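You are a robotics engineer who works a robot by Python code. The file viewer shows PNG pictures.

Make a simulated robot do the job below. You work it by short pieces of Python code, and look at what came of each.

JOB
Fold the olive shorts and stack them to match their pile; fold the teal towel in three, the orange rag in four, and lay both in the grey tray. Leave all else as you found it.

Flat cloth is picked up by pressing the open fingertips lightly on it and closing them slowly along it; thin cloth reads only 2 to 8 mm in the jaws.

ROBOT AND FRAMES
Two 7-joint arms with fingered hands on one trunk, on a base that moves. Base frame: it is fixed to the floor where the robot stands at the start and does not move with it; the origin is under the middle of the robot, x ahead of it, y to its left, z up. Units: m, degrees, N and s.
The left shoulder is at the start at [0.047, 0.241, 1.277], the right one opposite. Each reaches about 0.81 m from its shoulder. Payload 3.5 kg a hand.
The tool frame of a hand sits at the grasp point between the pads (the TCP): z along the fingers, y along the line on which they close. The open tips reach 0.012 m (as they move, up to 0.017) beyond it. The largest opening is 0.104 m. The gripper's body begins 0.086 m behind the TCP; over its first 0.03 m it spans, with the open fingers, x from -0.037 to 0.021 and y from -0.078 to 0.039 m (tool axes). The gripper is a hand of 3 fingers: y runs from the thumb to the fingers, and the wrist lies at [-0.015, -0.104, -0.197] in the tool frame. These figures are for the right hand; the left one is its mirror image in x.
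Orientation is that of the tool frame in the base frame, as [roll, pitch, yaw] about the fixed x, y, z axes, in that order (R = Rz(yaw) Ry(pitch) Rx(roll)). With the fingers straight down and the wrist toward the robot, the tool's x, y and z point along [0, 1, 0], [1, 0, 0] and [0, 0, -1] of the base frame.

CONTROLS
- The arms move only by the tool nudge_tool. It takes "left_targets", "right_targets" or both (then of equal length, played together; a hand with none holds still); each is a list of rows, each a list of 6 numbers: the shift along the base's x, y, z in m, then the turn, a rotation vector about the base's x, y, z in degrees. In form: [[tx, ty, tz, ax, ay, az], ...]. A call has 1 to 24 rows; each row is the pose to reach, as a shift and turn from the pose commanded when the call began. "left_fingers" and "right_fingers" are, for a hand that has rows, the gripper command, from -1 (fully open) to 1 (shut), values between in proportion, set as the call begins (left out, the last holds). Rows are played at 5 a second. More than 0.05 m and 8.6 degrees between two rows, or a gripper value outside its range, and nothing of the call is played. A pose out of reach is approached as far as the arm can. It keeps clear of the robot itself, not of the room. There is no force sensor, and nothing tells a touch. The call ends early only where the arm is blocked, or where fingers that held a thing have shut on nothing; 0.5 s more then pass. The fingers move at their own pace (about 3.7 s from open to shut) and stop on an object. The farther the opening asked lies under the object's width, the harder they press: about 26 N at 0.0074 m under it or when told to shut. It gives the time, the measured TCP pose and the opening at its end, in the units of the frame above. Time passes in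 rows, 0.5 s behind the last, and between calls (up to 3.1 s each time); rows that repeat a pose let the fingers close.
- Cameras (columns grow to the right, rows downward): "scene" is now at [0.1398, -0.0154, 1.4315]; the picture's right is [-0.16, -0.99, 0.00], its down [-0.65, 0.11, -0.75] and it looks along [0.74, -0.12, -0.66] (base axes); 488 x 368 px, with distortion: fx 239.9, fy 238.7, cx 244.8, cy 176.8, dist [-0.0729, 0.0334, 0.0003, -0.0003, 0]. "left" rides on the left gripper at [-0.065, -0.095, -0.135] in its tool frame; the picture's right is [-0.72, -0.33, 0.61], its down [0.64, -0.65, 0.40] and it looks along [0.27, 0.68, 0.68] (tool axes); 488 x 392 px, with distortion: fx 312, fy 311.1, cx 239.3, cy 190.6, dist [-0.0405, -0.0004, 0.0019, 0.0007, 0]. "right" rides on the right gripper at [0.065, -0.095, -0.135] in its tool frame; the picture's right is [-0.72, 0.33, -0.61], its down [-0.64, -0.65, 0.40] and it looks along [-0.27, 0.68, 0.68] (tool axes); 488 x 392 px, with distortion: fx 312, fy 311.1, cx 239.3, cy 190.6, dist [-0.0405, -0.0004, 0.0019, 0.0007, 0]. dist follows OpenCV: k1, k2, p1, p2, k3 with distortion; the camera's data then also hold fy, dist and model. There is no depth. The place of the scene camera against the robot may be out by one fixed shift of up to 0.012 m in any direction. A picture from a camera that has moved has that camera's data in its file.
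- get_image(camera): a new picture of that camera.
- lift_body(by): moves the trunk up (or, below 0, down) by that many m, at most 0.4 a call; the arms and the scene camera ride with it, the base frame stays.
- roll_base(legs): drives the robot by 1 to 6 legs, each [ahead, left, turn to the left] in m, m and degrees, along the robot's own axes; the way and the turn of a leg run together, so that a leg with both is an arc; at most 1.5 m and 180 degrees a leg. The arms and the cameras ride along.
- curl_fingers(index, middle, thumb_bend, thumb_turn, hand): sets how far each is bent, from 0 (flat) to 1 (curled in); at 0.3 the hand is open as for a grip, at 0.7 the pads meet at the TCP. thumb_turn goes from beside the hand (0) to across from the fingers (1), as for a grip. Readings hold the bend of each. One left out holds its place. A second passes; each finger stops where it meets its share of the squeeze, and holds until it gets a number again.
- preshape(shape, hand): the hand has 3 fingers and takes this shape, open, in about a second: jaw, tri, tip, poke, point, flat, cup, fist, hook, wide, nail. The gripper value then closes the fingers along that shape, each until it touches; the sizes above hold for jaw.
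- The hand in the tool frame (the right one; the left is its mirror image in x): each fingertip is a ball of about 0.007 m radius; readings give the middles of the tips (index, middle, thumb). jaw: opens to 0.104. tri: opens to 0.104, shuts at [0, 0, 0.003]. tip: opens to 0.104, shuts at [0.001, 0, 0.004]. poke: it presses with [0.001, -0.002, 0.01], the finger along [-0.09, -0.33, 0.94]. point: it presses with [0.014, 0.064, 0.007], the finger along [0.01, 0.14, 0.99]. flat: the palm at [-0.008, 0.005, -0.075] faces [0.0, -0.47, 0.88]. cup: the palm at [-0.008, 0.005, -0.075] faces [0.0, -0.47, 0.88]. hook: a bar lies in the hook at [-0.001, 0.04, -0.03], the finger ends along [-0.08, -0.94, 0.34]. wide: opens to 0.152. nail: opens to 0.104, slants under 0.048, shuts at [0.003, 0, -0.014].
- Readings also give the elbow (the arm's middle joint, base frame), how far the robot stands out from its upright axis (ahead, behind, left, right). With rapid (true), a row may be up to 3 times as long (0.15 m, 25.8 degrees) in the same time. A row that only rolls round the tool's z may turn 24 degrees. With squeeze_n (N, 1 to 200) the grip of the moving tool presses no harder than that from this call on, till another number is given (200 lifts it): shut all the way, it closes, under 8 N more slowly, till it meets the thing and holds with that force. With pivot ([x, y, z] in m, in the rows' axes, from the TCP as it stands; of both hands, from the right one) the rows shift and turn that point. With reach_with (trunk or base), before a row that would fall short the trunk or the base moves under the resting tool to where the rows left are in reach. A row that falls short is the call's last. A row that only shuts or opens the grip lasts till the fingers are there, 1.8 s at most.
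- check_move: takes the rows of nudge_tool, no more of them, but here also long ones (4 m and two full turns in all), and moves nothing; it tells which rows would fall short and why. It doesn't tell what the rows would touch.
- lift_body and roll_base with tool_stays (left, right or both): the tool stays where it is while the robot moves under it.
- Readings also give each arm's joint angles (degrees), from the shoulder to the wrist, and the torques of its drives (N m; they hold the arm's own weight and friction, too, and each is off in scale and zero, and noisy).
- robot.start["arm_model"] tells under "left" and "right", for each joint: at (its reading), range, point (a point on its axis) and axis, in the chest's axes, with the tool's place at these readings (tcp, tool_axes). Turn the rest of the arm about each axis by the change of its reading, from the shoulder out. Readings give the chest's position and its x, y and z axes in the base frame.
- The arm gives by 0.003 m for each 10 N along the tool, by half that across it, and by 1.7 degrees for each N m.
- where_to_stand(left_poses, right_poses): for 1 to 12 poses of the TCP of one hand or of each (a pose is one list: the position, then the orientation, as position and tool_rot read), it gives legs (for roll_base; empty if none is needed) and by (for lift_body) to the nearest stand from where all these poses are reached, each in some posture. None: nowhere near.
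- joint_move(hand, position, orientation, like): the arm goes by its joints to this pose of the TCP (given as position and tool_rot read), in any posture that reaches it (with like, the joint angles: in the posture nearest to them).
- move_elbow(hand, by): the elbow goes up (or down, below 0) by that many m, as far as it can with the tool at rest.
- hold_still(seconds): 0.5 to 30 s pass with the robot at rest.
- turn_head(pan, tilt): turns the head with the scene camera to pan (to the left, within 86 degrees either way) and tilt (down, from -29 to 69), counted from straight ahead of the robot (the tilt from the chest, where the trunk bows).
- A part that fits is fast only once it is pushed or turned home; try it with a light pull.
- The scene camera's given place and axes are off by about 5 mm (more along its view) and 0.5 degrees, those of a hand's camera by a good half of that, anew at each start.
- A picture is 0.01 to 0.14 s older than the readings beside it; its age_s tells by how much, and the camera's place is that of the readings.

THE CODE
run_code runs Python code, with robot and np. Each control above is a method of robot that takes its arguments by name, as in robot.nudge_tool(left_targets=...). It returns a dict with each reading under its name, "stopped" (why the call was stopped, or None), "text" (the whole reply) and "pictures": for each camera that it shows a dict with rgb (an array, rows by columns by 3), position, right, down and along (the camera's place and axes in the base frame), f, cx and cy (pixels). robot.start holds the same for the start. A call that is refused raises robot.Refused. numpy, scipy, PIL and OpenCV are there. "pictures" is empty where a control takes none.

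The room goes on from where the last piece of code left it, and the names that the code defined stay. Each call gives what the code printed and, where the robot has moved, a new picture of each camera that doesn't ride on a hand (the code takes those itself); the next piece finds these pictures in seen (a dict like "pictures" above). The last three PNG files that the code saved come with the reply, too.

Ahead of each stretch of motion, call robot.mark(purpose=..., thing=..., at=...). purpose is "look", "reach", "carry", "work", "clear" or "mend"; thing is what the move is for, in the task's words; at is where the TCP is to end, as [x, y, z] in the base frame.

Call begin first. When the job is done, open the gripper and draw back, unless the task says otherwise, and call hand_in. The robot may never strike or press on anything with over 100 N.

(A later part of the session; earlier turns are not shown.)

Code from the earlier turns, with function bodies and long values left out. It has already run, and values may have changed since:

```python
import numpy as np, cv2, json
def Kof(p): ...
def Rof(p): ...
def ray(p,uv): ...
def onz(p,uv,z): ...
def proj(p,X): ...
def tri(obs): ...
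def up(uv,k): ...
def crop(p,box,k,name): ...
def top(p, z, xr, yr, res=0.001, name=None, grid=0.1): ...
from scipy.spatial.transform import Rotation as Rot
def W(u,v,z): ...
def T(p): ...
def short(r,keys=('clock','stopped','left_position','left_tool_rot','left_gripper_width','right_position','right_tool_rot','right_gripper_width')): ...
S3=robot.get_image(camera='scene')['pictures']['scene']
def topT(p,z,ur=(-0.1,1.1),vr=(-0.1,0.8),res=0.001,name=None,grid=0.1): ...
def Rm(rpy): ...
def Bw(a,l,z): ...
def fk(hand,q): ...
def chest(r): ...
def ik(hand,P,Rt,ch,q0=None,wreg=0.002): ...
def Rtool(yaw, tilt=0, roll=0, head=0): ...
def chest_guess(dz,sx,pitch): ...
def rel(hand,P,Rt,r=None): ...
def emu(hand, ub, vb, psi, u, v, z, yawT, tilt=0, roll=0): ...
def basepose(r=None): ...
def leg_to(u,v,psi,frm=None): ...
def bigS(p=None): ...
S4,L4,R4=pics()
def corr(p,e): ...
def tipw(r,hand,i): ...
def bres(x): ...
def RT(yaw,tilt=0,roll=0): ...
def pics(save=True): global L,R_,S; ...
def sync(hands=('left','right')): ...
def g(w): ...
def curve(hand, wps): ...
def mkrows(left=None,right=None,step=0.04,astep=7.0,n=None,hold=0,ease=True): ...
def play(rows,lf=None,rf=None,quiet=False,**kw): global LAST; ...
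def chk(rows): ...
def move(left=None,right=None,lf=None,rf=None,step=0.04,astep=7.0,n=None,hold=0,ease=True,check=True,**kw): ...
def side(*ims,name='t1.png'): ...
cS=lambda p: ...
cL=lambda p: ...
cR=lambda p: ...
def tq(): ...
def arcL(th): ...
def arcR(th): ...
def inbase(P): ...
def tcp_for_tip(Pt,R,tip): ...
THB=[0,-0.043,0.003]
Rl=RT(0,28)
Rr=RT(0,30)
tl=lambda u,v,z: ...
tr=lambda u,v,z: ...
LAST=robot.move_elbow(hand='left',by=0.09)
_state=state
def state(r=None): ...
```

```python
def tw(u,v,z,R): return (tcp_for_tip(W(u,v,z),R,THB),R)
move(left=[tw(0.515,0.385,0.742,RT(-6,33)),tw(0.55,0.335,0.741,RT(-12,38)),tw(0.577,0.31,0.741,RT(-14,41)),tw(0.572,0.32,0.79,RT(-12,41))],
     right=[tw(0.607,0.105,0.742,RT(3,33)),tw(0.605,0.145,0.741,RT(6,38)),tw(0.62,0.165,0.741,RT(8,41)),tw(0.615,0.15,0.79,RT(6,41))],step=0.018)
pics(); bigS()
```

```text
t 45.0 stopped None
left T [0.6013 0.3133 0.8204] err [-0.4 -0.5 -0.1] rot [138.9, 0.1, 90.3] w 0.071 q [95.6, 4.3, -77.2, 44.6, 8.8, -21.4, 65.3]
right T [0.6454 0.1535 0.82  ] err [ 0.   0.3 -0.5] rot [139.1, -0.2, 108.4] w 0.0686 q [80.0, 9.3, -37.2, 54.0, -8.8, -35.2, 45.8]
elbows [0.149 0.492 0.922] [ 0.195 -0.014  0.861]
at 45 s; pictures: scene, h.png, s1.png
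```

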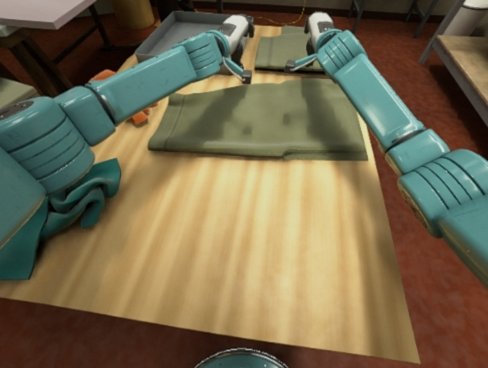

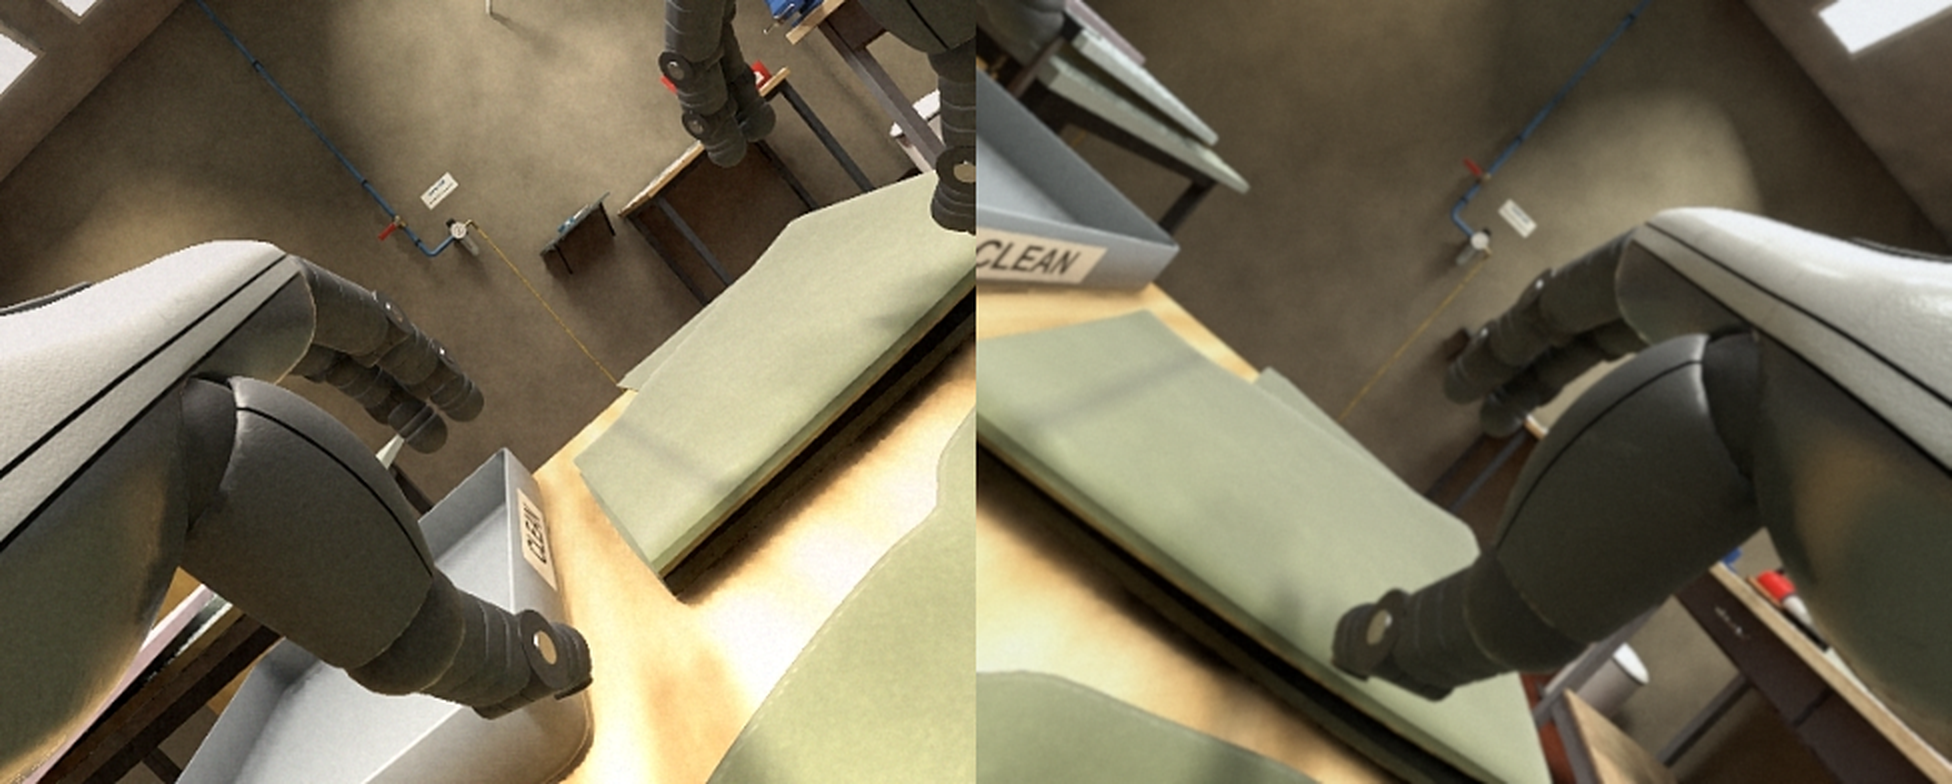

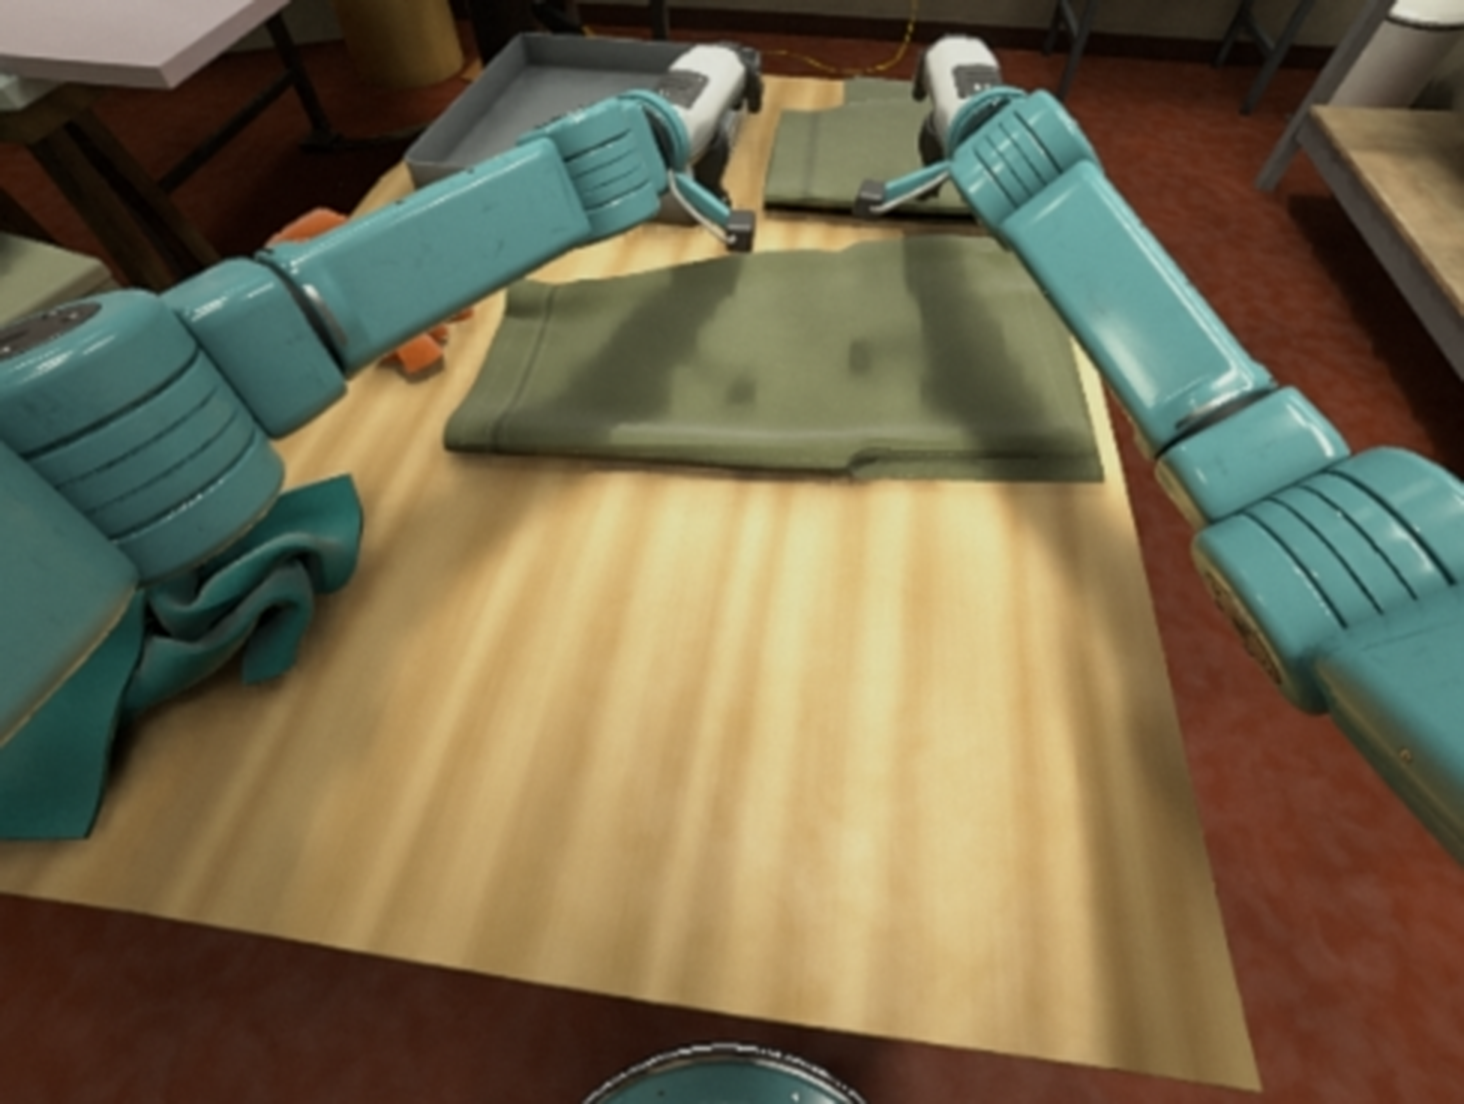

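```python
robot.mark(purpose='clear',thing='olive shorts',at=list(W(0.25,0.05,0.95)))
LAST=robot.lift_body(by=0.21); sync(); state(); print(LAST['chest position'],LAST['chest axes'],LAST['trunk travel left (down, up)'])
def Bp(a,l,z,r=None):
    x,y,h=(r or LAST)['robot x, y, heading']; return np.array([x,y,0])+Rot.from_euler('z',h,degrees=True).apply([a,l,z])
ps=basepose()[2]
move(left=[(Bp(0.47,0.26,0.92),RT(ps,5))],right=[(Bp(0.47,-0.26,0.92),RT(ps,5))],lf=g(0.06),rf=g(0.06),step=0.045)
S6,L6,R6=pics(); topT(S,0.728,(0.2,1.05),(-0.05,0.75),0.0008,name='t1.png',grid=0.05);
```

```text
t 48.1 stopped None
left T [0.5617 0.308  1.1622] err [0. 0. 0.] rot [129.9, -3.1, 90.5] w 0.071 q [92.0, -4.2, -66.0, 27.0, 19.8, -12.8, 42.7]
right T [0.6195 0.1497 1.1237] err [0. 0. 0.] rot [132.5, -0.1, 108.0] w 0.0686 q [84.6, -1.9, -24.6, 22.7, -20.3, -18.9, 43.9]
elbows [0.08  0.44  1.192] [0.138 0.033 1.167]
[0.4168, -0.719, 1.2091] [[0.9319, 0.3403, -0.1254], [-0.3431, 0.9393, 0.0], [0.1178, 0.043, 0.9921]] [-0.304, 0.45]
t 51.4 stopped None
left T [0.1752 0.524  0.9212] err [-0.9 -0.2  1.2] rot [174.7, 0.1, 109.9] w 0.061 q [54.6, 65.8, -63.3, 129.3, 31.3, -70.1, 66.2]
right T [0.246  0.0088 0.9214] err [-0.7 -0.1  1.4] rot [174.5, -0.4, 110.1] w 0.0598 q [19.0, 34.2, -13.2, 129.6, 21.0, -89.1, 30.5]
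elbows [-0.142  0.724  1.117] [-0.055 -0.181  0.965]
at 51 s; pictures: scene, h.png, t1.png
```

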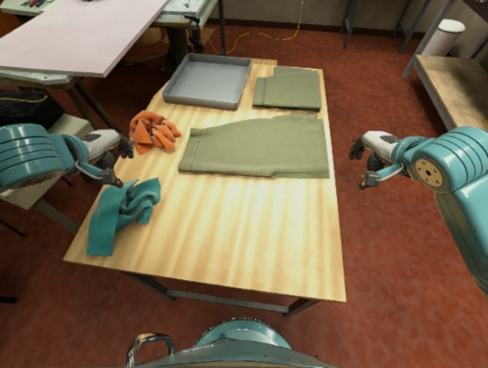

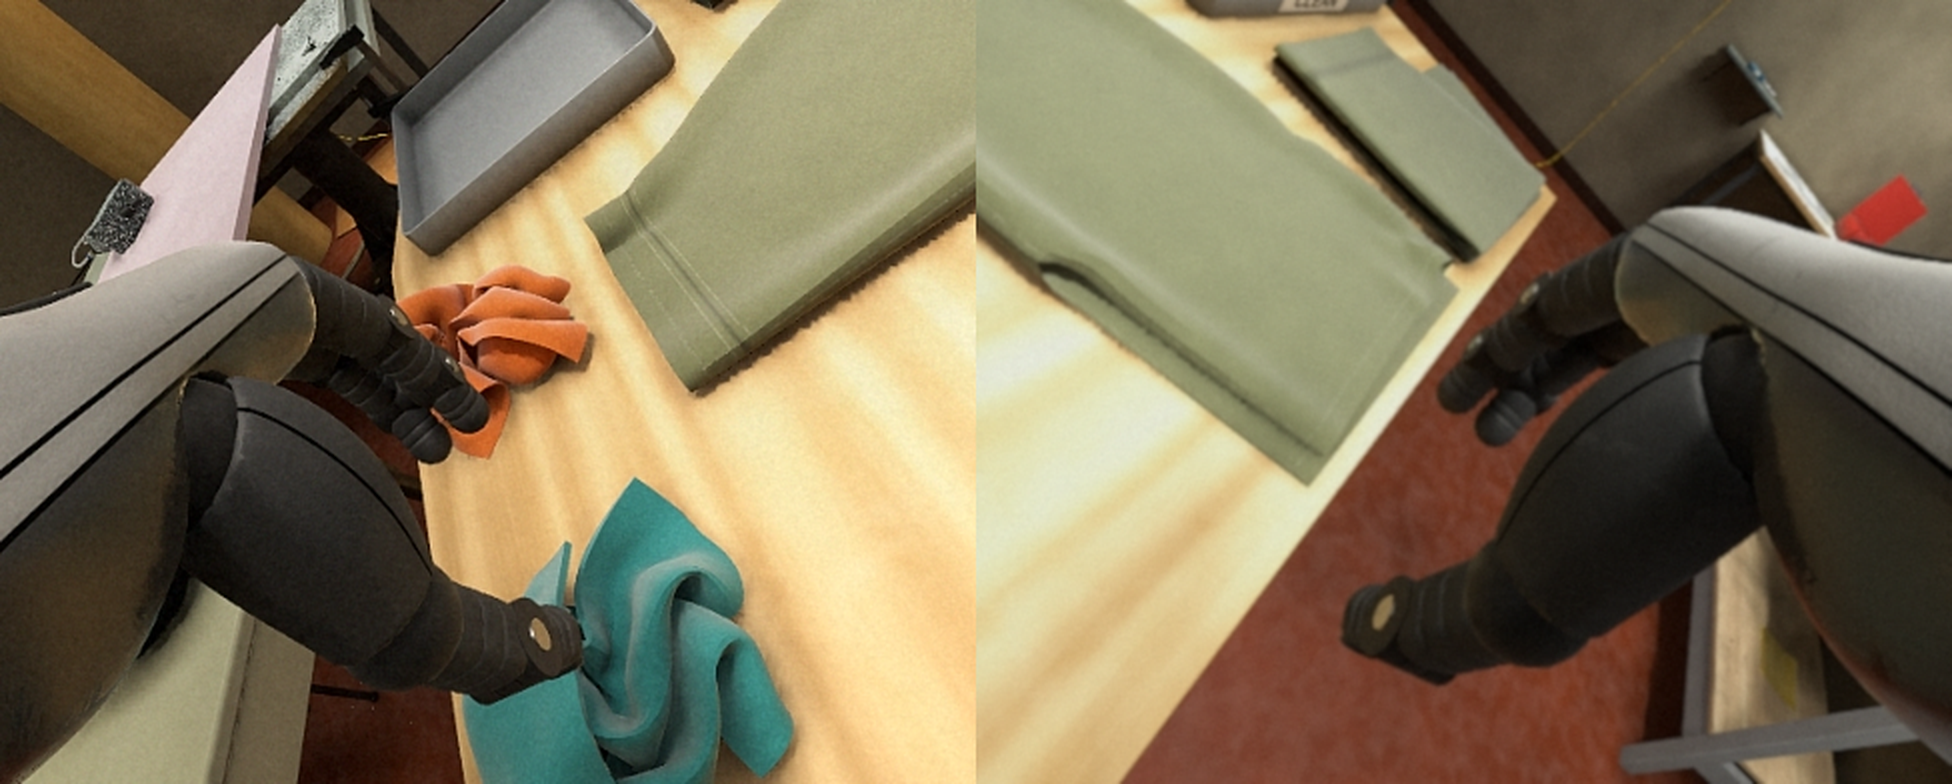

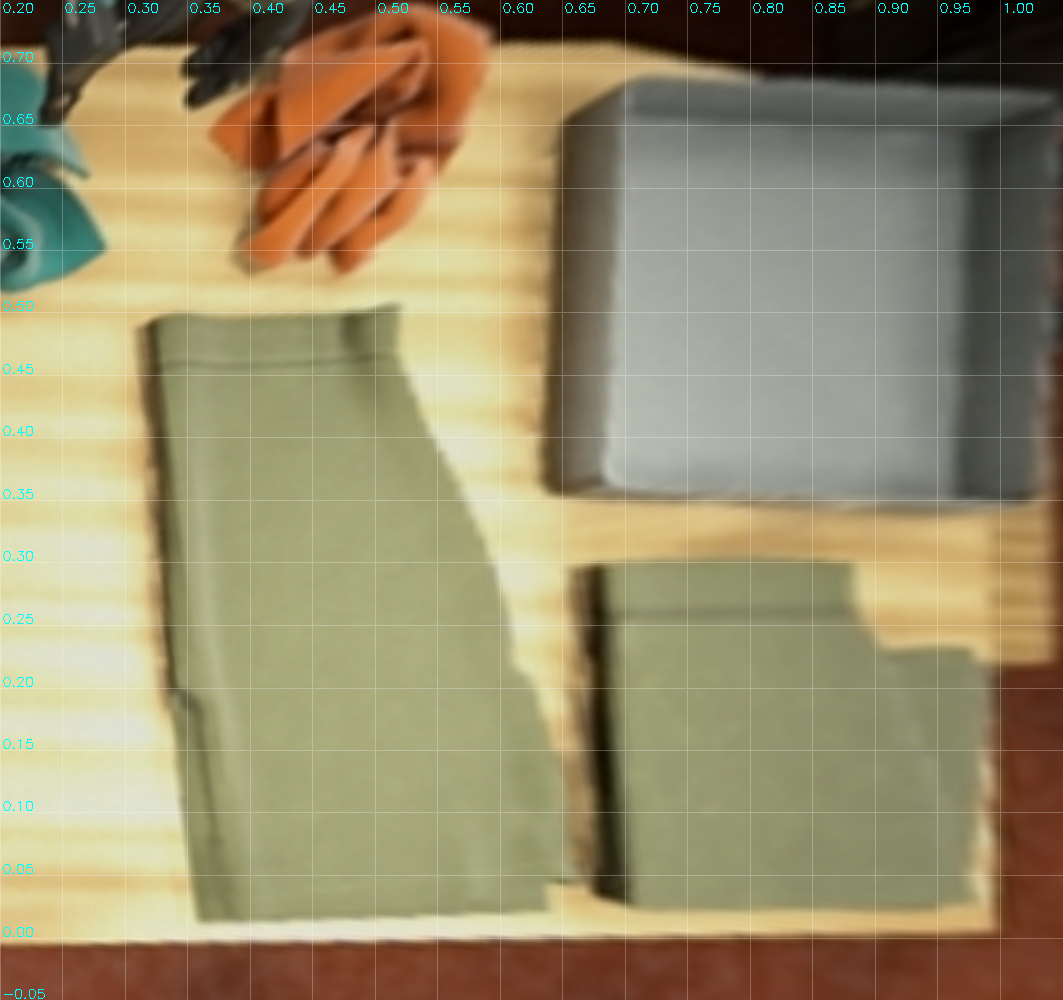

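```python
l1=leg_to(-0.02,-0.41,90); l2=leg_to(0.465,-0.35,90,frm=(-0.02,-0.41,90)); print(l1,l2)
robot.mark(purpose='reach',thing='olive shorts, from the long side',at=list(W(0.58,0.22,0.92)))
LAST=robot.roll_base(legs=[l1,l2]); sync(); state(); print(basepose())
S7,L7,R7=pics(); bigS(); topT(S,0.728,(0.0,1.05),(-0.05,0.75),0.0008,name='t1.png',grid=0.05);
```

```text
[-0.3356646791040368, -0.6321349710356031, 82.2] [0.060000000000000026, -0.48500000000000004, 0.0]
t 57.9 stopped None
left T [0.2016 0.1159 0.9215] err [0. 0. 0.] rot [174.7, 0.1, -167.2] w 0.061 q [54.7, 65.7, -63.3, 129.3, 31.3, -70.3, 66.1]
right T [0.7213 0.1222 0.9219] err [0. 0. 0.] rot [174.7, -0.2, -167.1] w 0.0598 q [19.3, 34.2, -13.4, 129.5, 21.0, -89.4, 30.5]
elbows [-0.036 -0.173  1.117] [ 0.873 -0.199  0.965]
(np.float64(0.46856201197380787), np.float64(-0.3507399192208624), np.float64(90.8))
at 58 s; pictures: scene, h.png, s1.png, t1.png
```

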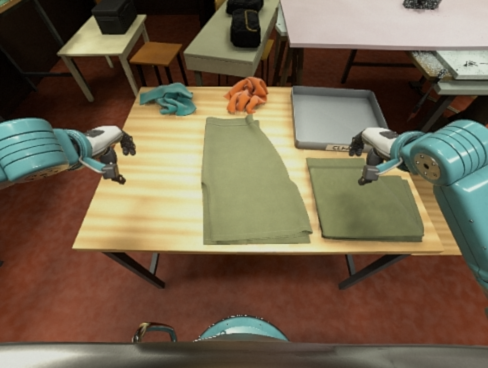

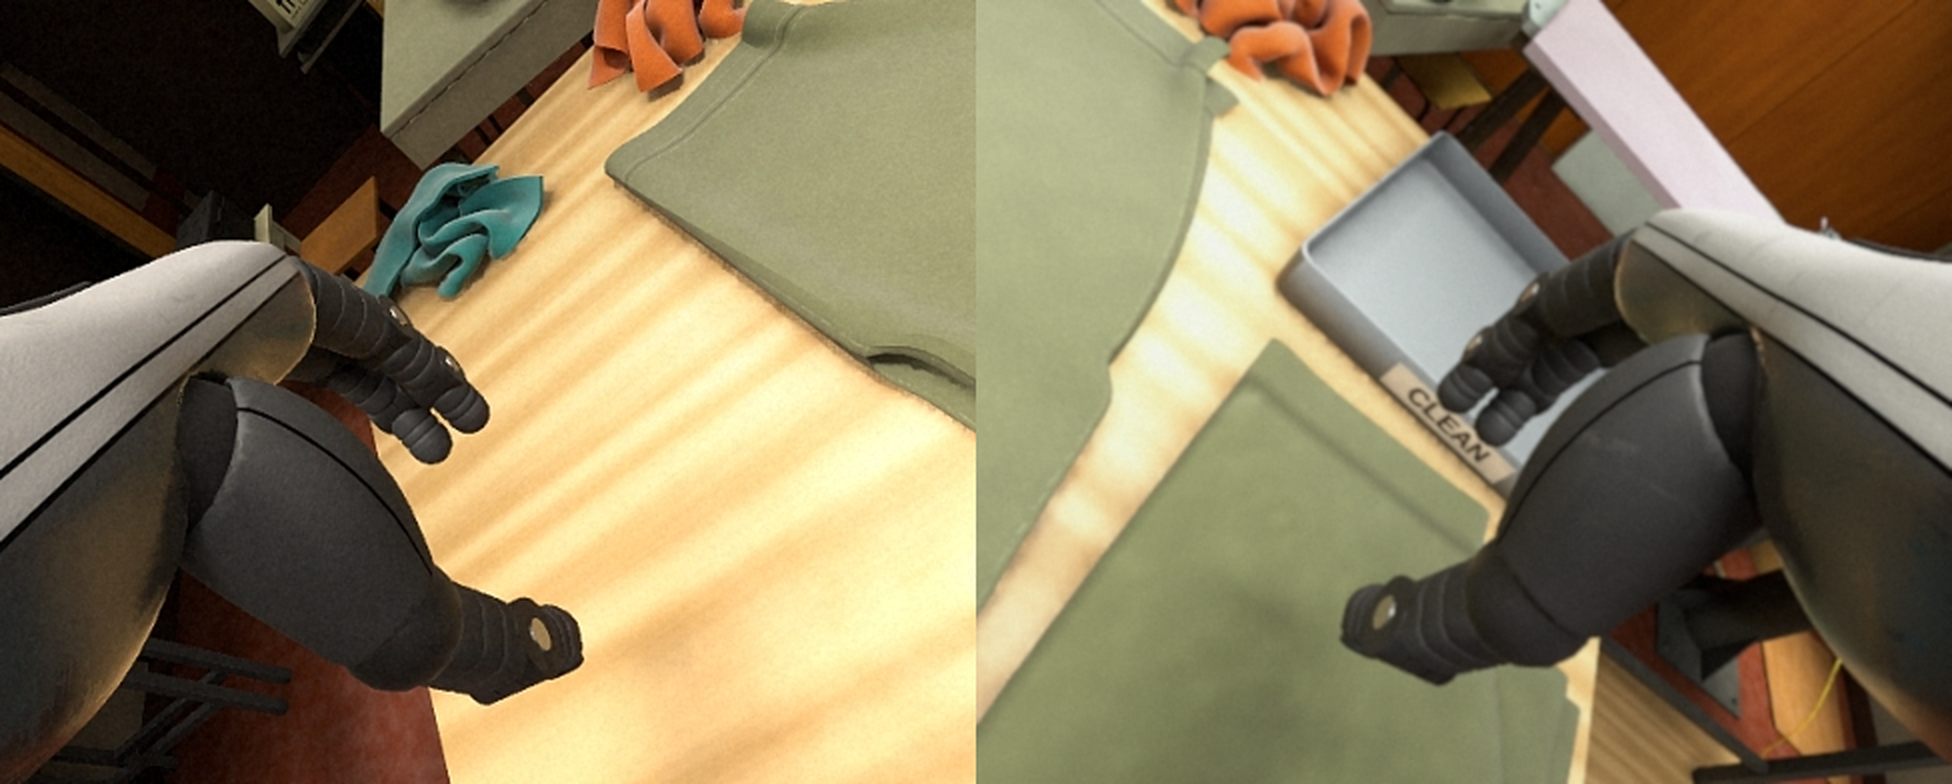

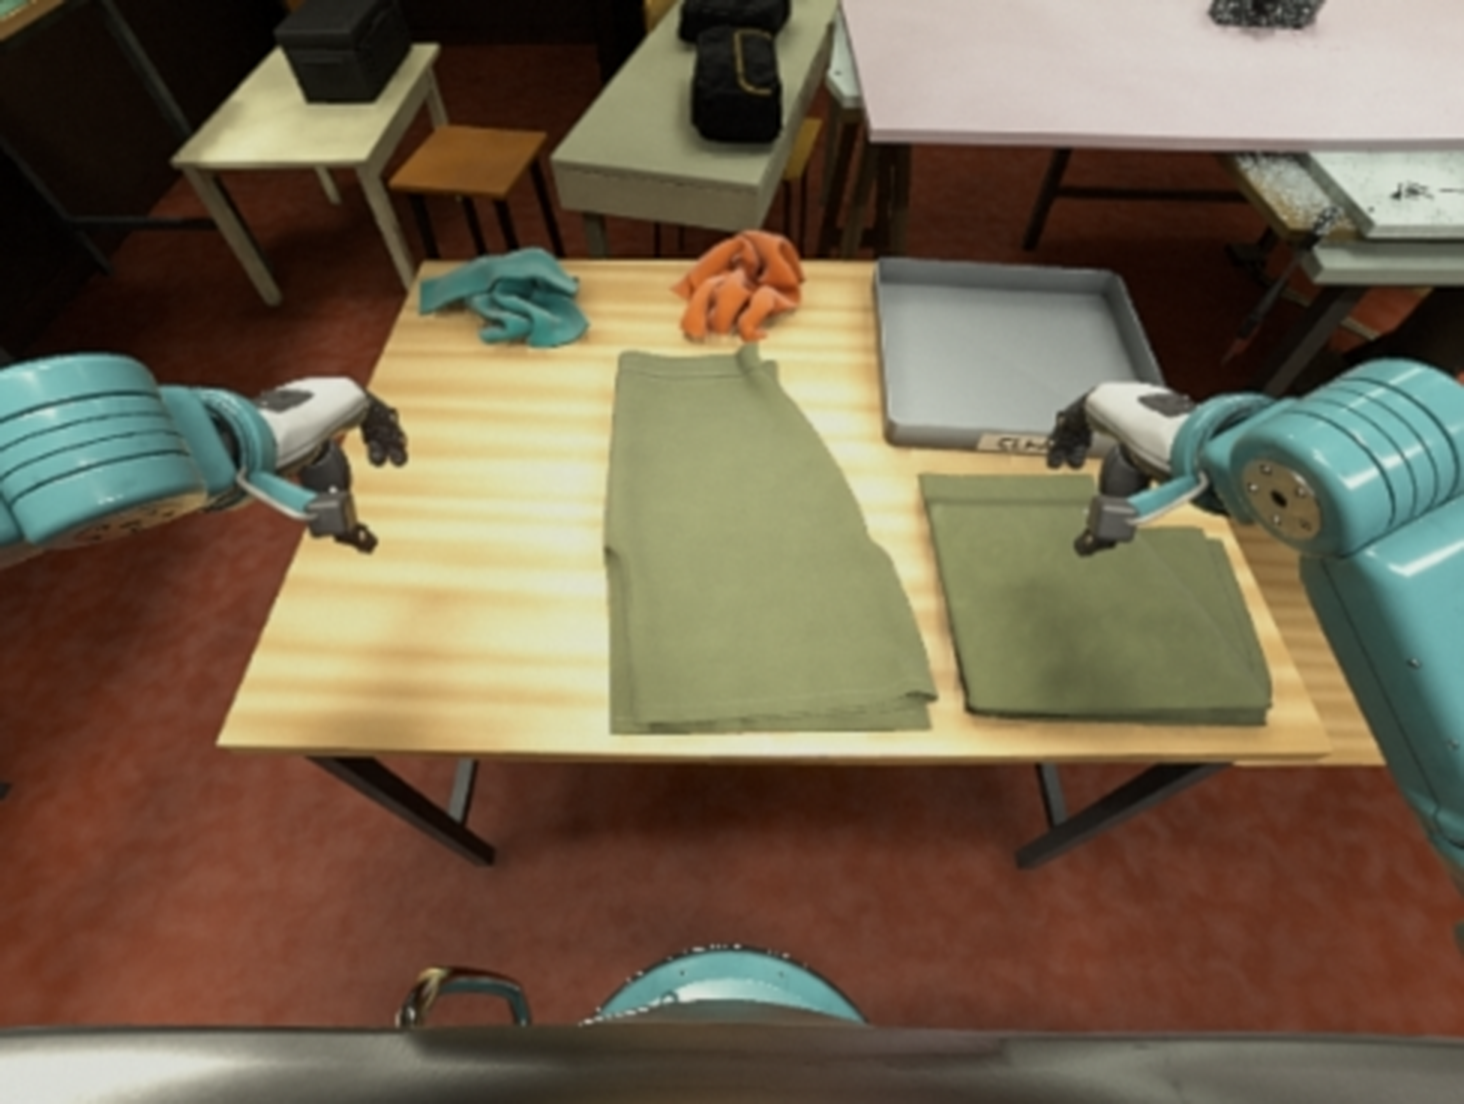

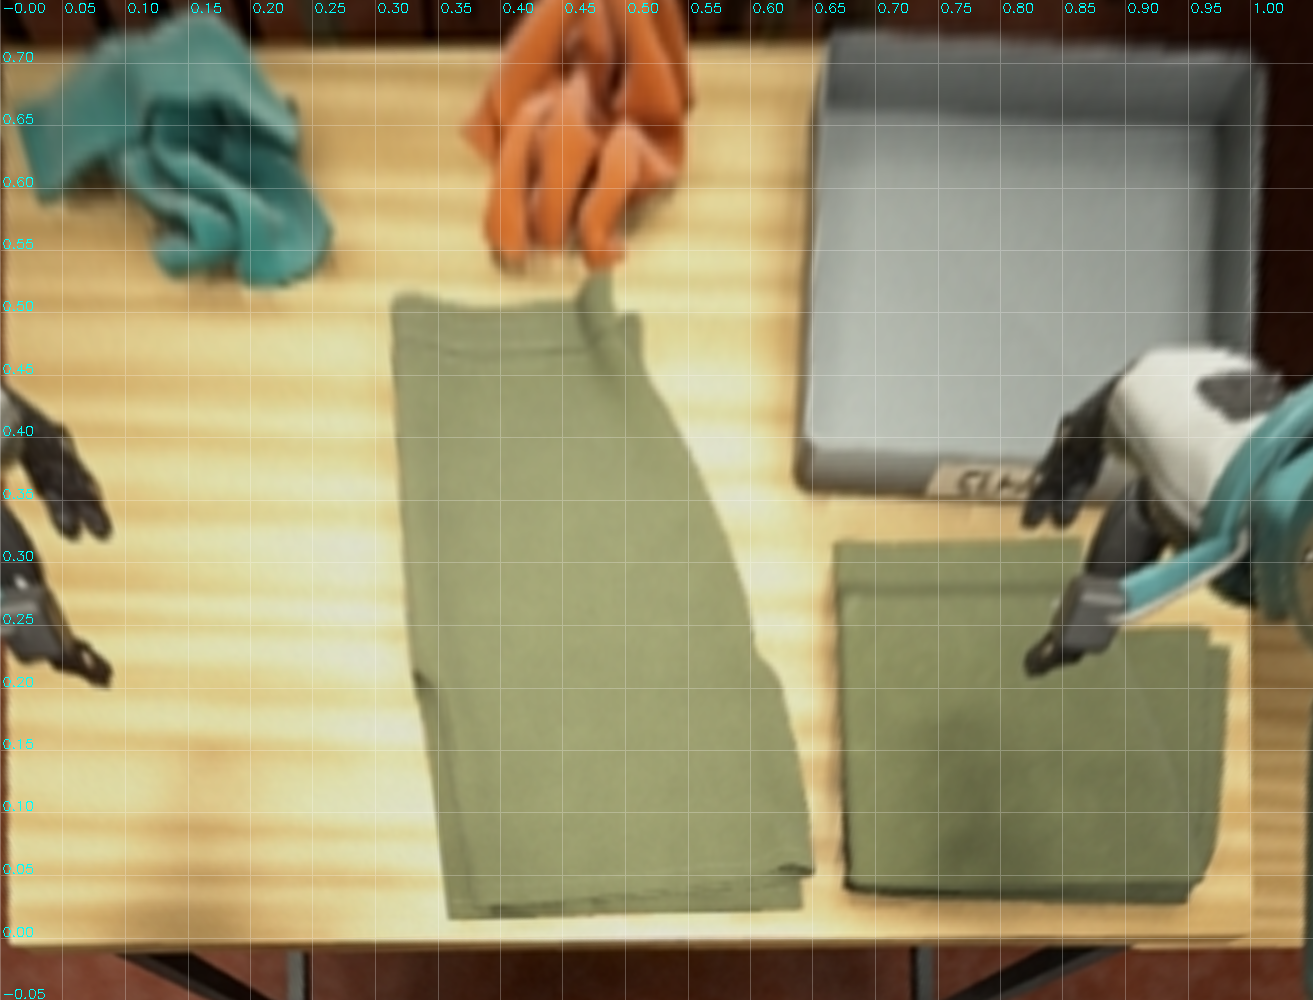

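```python
S4c=cS(S4);S3c=cS(S3)
for n,o in [('pile far-left',[(S7,up((919,476),3)),(R7,up((298,338),2)),(R6,up((300,45),2)),(S4c,up((757,345),3))]),
 ('pile far-right',[(S7,up((1093,476),3)),(R7,up((510,512),2)),(R6,up((396,27),2)),(S4c,up((769,265),3))]),
 ('pile near-left top',[(S7,up((968,708),3)),(S4c,up((947,353),3)),(R6,up((503,252),2))]),
 ('pile near-right top',[(S7,up((1268,706),3)),(S4c,up((943,249),3))]),
 ('pile hem corner',[(S7,up((1205,529),3)),(S4c,up((817,234),3)),(R7,up((589,671),2))]),
 ('tray near-left top',[(S7,up((886,420),3)),(R7,up((326,245),2)),(S4c,up((714,340),3)),(L6,up((657,27),2))]),
 ('tray far-left top',[(S7,up((876,259),3)),(R7,up((463,133),2)),(S4c,up((505,315),3)),(L6,up((403,228),2))]),
 ('tray far-right top',[(S7,up((1118,270),3)),(S4c,up((574,196),3)),(L6,up((395,106),2))]),
 ('waist curl',[(S7,up((757,346),3)),(R7,up((255,42),2)),(L6,up((584,217),2))])]:
    X,e=tri(o);print(n,T(X).round(4),e)
for n,uv,z in [('waistL',(620,353),.735),('waistR',(777,362),.726),('crotch',(606,552),.73),('hemL',(611,733),.725),('hemR',(931,729),.725),('hemRtop',(938,697),.735),('kink',(868,537),.732),('side',(845,480),.732)]: print(n,T(onz(S7,up(uv,3),z)).round(3))
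crop(S7,(190,100,440,260),6,'c1.png')
```

```text
pile far-left [0.6609 0.2945 0.7456] [0.0032, 0.0041, 0.0022, 0.0016]
pile far-right [0.8535 0.2978 0.7445] [0.0045, 0.0055, 0.0029, 0.0024]
pile near-left top [0.6696 0.0324 0.753 ] [0.0009, 0.002, 0.0023]
pile near-right top [0.9341 0.0318 0.7512] [0.0059, 0.0059]
pile hem corner [0.9576 0.2318 0.7388] [0.0055, 0.0016, 0.004]
tray near-left top [0.6315 0.3536 0.7675] [0.0056, 0.003, 0.0043, 0.0031]
tray far-left top [0.6487 0.6515 0.7682] [0.0054, 0.0086, 0.0004, 0.0042]
tray far-right top [0.9725 0.6411 0.7674] [0.0061, 0.0031, 0.0042]
waist curl [0.4845 0.4891 0.7602] [0.0029, 0.0026, 0.0018]
waistL [0.316 0.502 0.735]
waistR [0.513 0.498 0.726]
crotch [0.333 0.205 0.73 ]
hemL [0.359 0.017 0.725]
hemR [0.642 0.024 0.725]
hemRtop [0.65  0.051 0.735]
kink [0.603 0.227 0.732]
side [0.584 0.302 0.732]
at 58 s; pictures: c1.png
```

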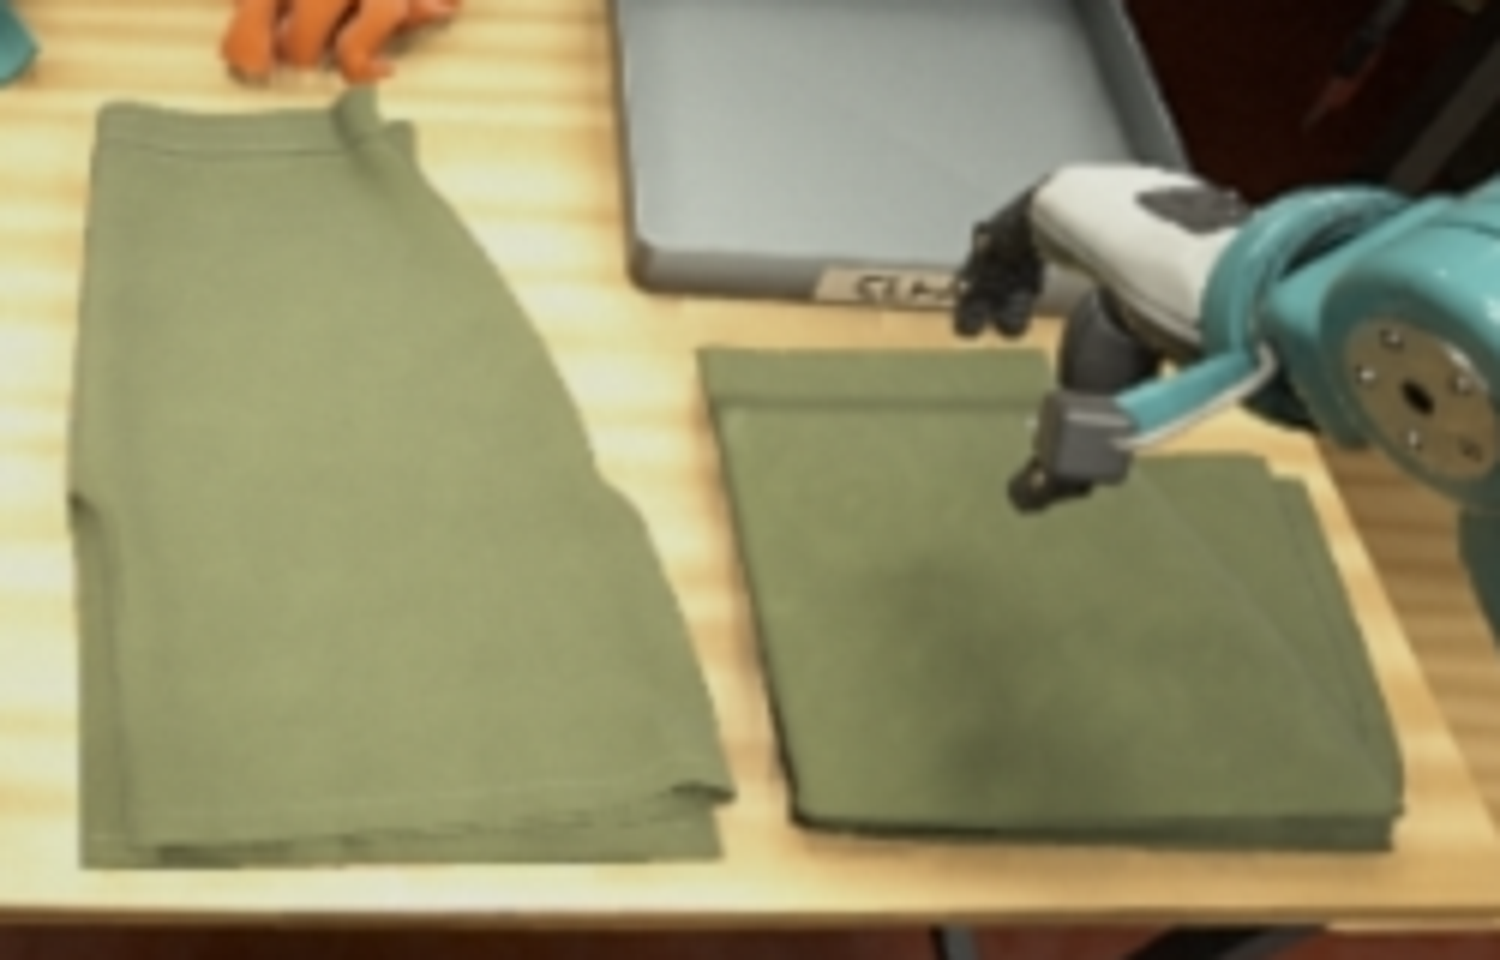

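```python
PL=(0.378,0.225); PR=(0.572,0.228)
robot.mark(purpose='reach',thing='olive shorts: the cross-fold line',at=list(W(*PR,0.737)))
move(left=[(W(0.34,0.21,0.82),RT(90)),(W(*PL,0.758),None)],right=[(W(0.60,0.21,0.82),RT(90)),(W(*PR,0.758),None)],step=0.04)
pics()
side(topT(L,0.73,(0.28,0.53),(0.1,0.4),0.0005,grid=0.05),topT(R_,0.73,(0.45,0.72),(0.1,0.4),0.0005,grid=0.05))
```

```text
t 60.1 stopped None
left T [0.3791 0.225  0.7582] err [1.1 0.2 0.2] rot [-179.8, -0.1, -168.0] w 0.061 q [55.5, 17.7, -73.2, 73.9, 18.7, -61.0, 63.4]
right T [0.5731 0.2278 0.7576] err [ 1.1  0.1 -0.4] rot [-179.9, 0.2, -167.8] w 0.0598 q [37.1, 9.0, -38.7, 75.9, 2.4, -65.2, 39.0]
elbows [ 0.161 -0.062  1.016] [ 0.738 -0.112  0.957]
at 60 s; pictures: scene, h.png, t1.png
```

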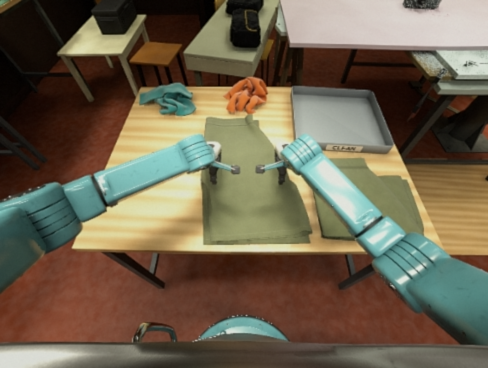

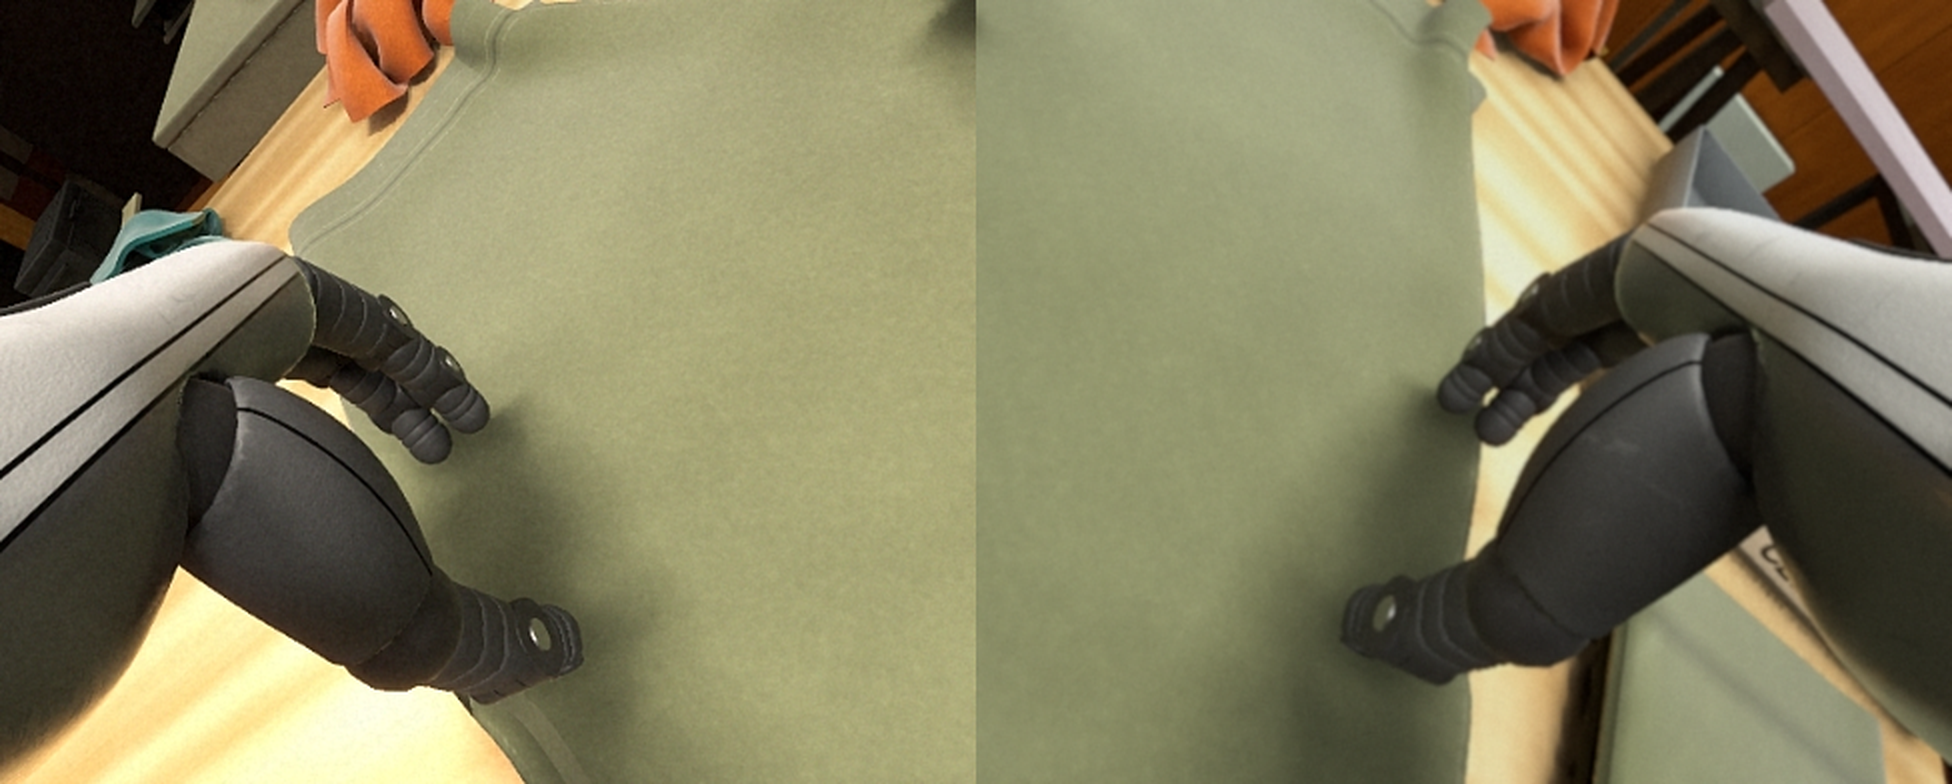

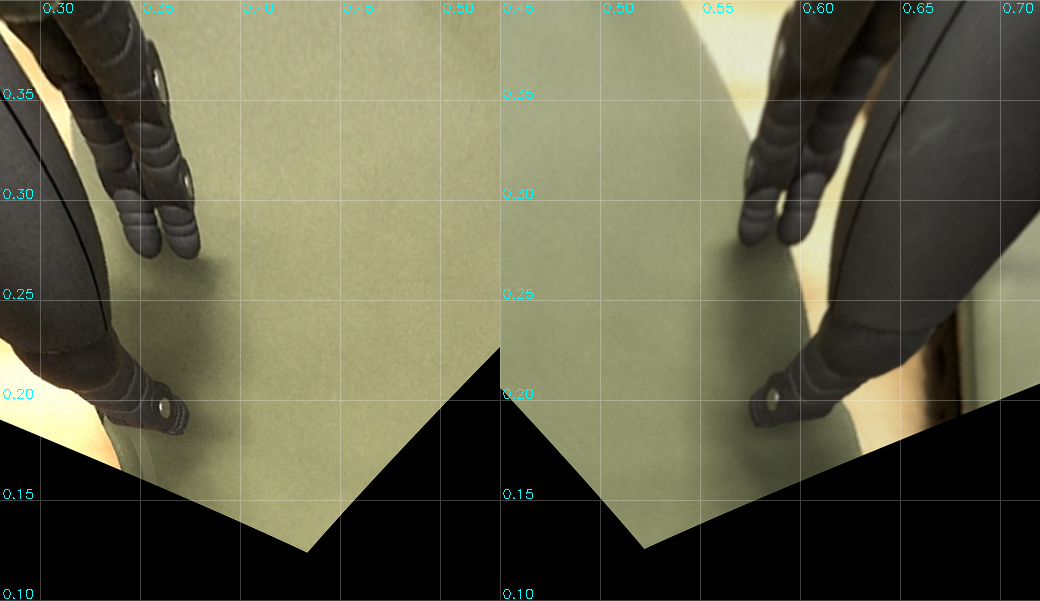

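```python
PR=(0.567,0.228)
move(left=[(W(*PL,0.7345),None)],right=[(W(*PR,0.7335),None)],n=4); tq()
```

```text
t 61.2 stopped None
left T [0.3788 0.2256 0.7364] err [0.7 0.8 1.9] rot [-180.0, -0.1, -168.0] w 0.061 q [54.0, 16.0, -73.4, 69.2, 16.9, -57.2, 63.6]
right T [0.5683 0.2283 0.7353] err [1.2 0.5 1.8] rot [179.9, 0.2, -167.8] w 0.0598 q [36.8, 7.4, -39.2, 70.7, 0.6, -60.7, 40.0]
elbows [ 0.171 -0.066  1.009] [ 0.729 -0.113  0.956]
left [[-0.0065, 0.0374, 0.0038], [0.0105, 0.0363, 0.0037], [-0.0001, -0.0373, 0.0031]] [0.47, 0.47, 0.46, 0.99] [11.13, -1.16, 3.53, 2.08, -0.3, 0.39, 0.07]
right [[0.0061, 0.0367, 0.0035], [-0.0107, 0.0376, 0.0036], [0.0003, -0.038, 0.0026]] [0.47, 0.47, 0.47, 0.99] [7.58, -1.72, 2.0, 4.49, -0.01, 0.27, 0.08]
at 61 s; pictures: scene
```

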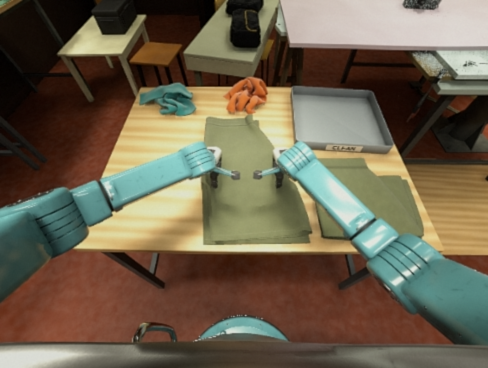

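```python
move(left=[(W(*PL,0.7325),None)],right=[(W(*PR,0.7315),None)],n=2,hold=11,lf=1,rf=1); tq(); pics(); crop(S,(170,100,350,260),7,'c1.png')
```

```text
t 64.2 stopped None
left T [0.3799 0.226  0.7364] err [1.7 1.4 3.9] rot [179.8, 0.1, -168.1] w 0.0048 q [54.0, 15.9, -73.4, 69.1, 16.8, -57.0, 63.6]
right T [0.567  0.2291 0.7357] err [-0.2  1.1  4.2] rot [179.8, 0.0, -167.7] w 0.0019 q [36.9, 7.2, -39.2, 70.5, 0.6, -60.4, 40.0]
elbows [ 0.171 -0.066  1.009] [ 0.729 -0.113  0.956]
left [[-0.0062, 0.0077, 0.0044], [0.0107, 0.0041, 0.004], [-0.0006, -0.0178, 0.0031]] [0.7, 0.7, 0.64, 1.0] [9.35, -0.18, 2.53, 1.43, -0.07, -0.07, -0.11]
right [[0.0061, 0.0012, 0.0047], [-0.0108, 0.0032, 0.0043], [-0.0004, -0.0202, 0.0039]] [0.7, 0.71, 0.62, 1.0] [5.68, -0.66, 1.66, 2.65, 0.05, -0.21, 0.0]
at 64 s; pictures: scene, h.png, c1.png
```

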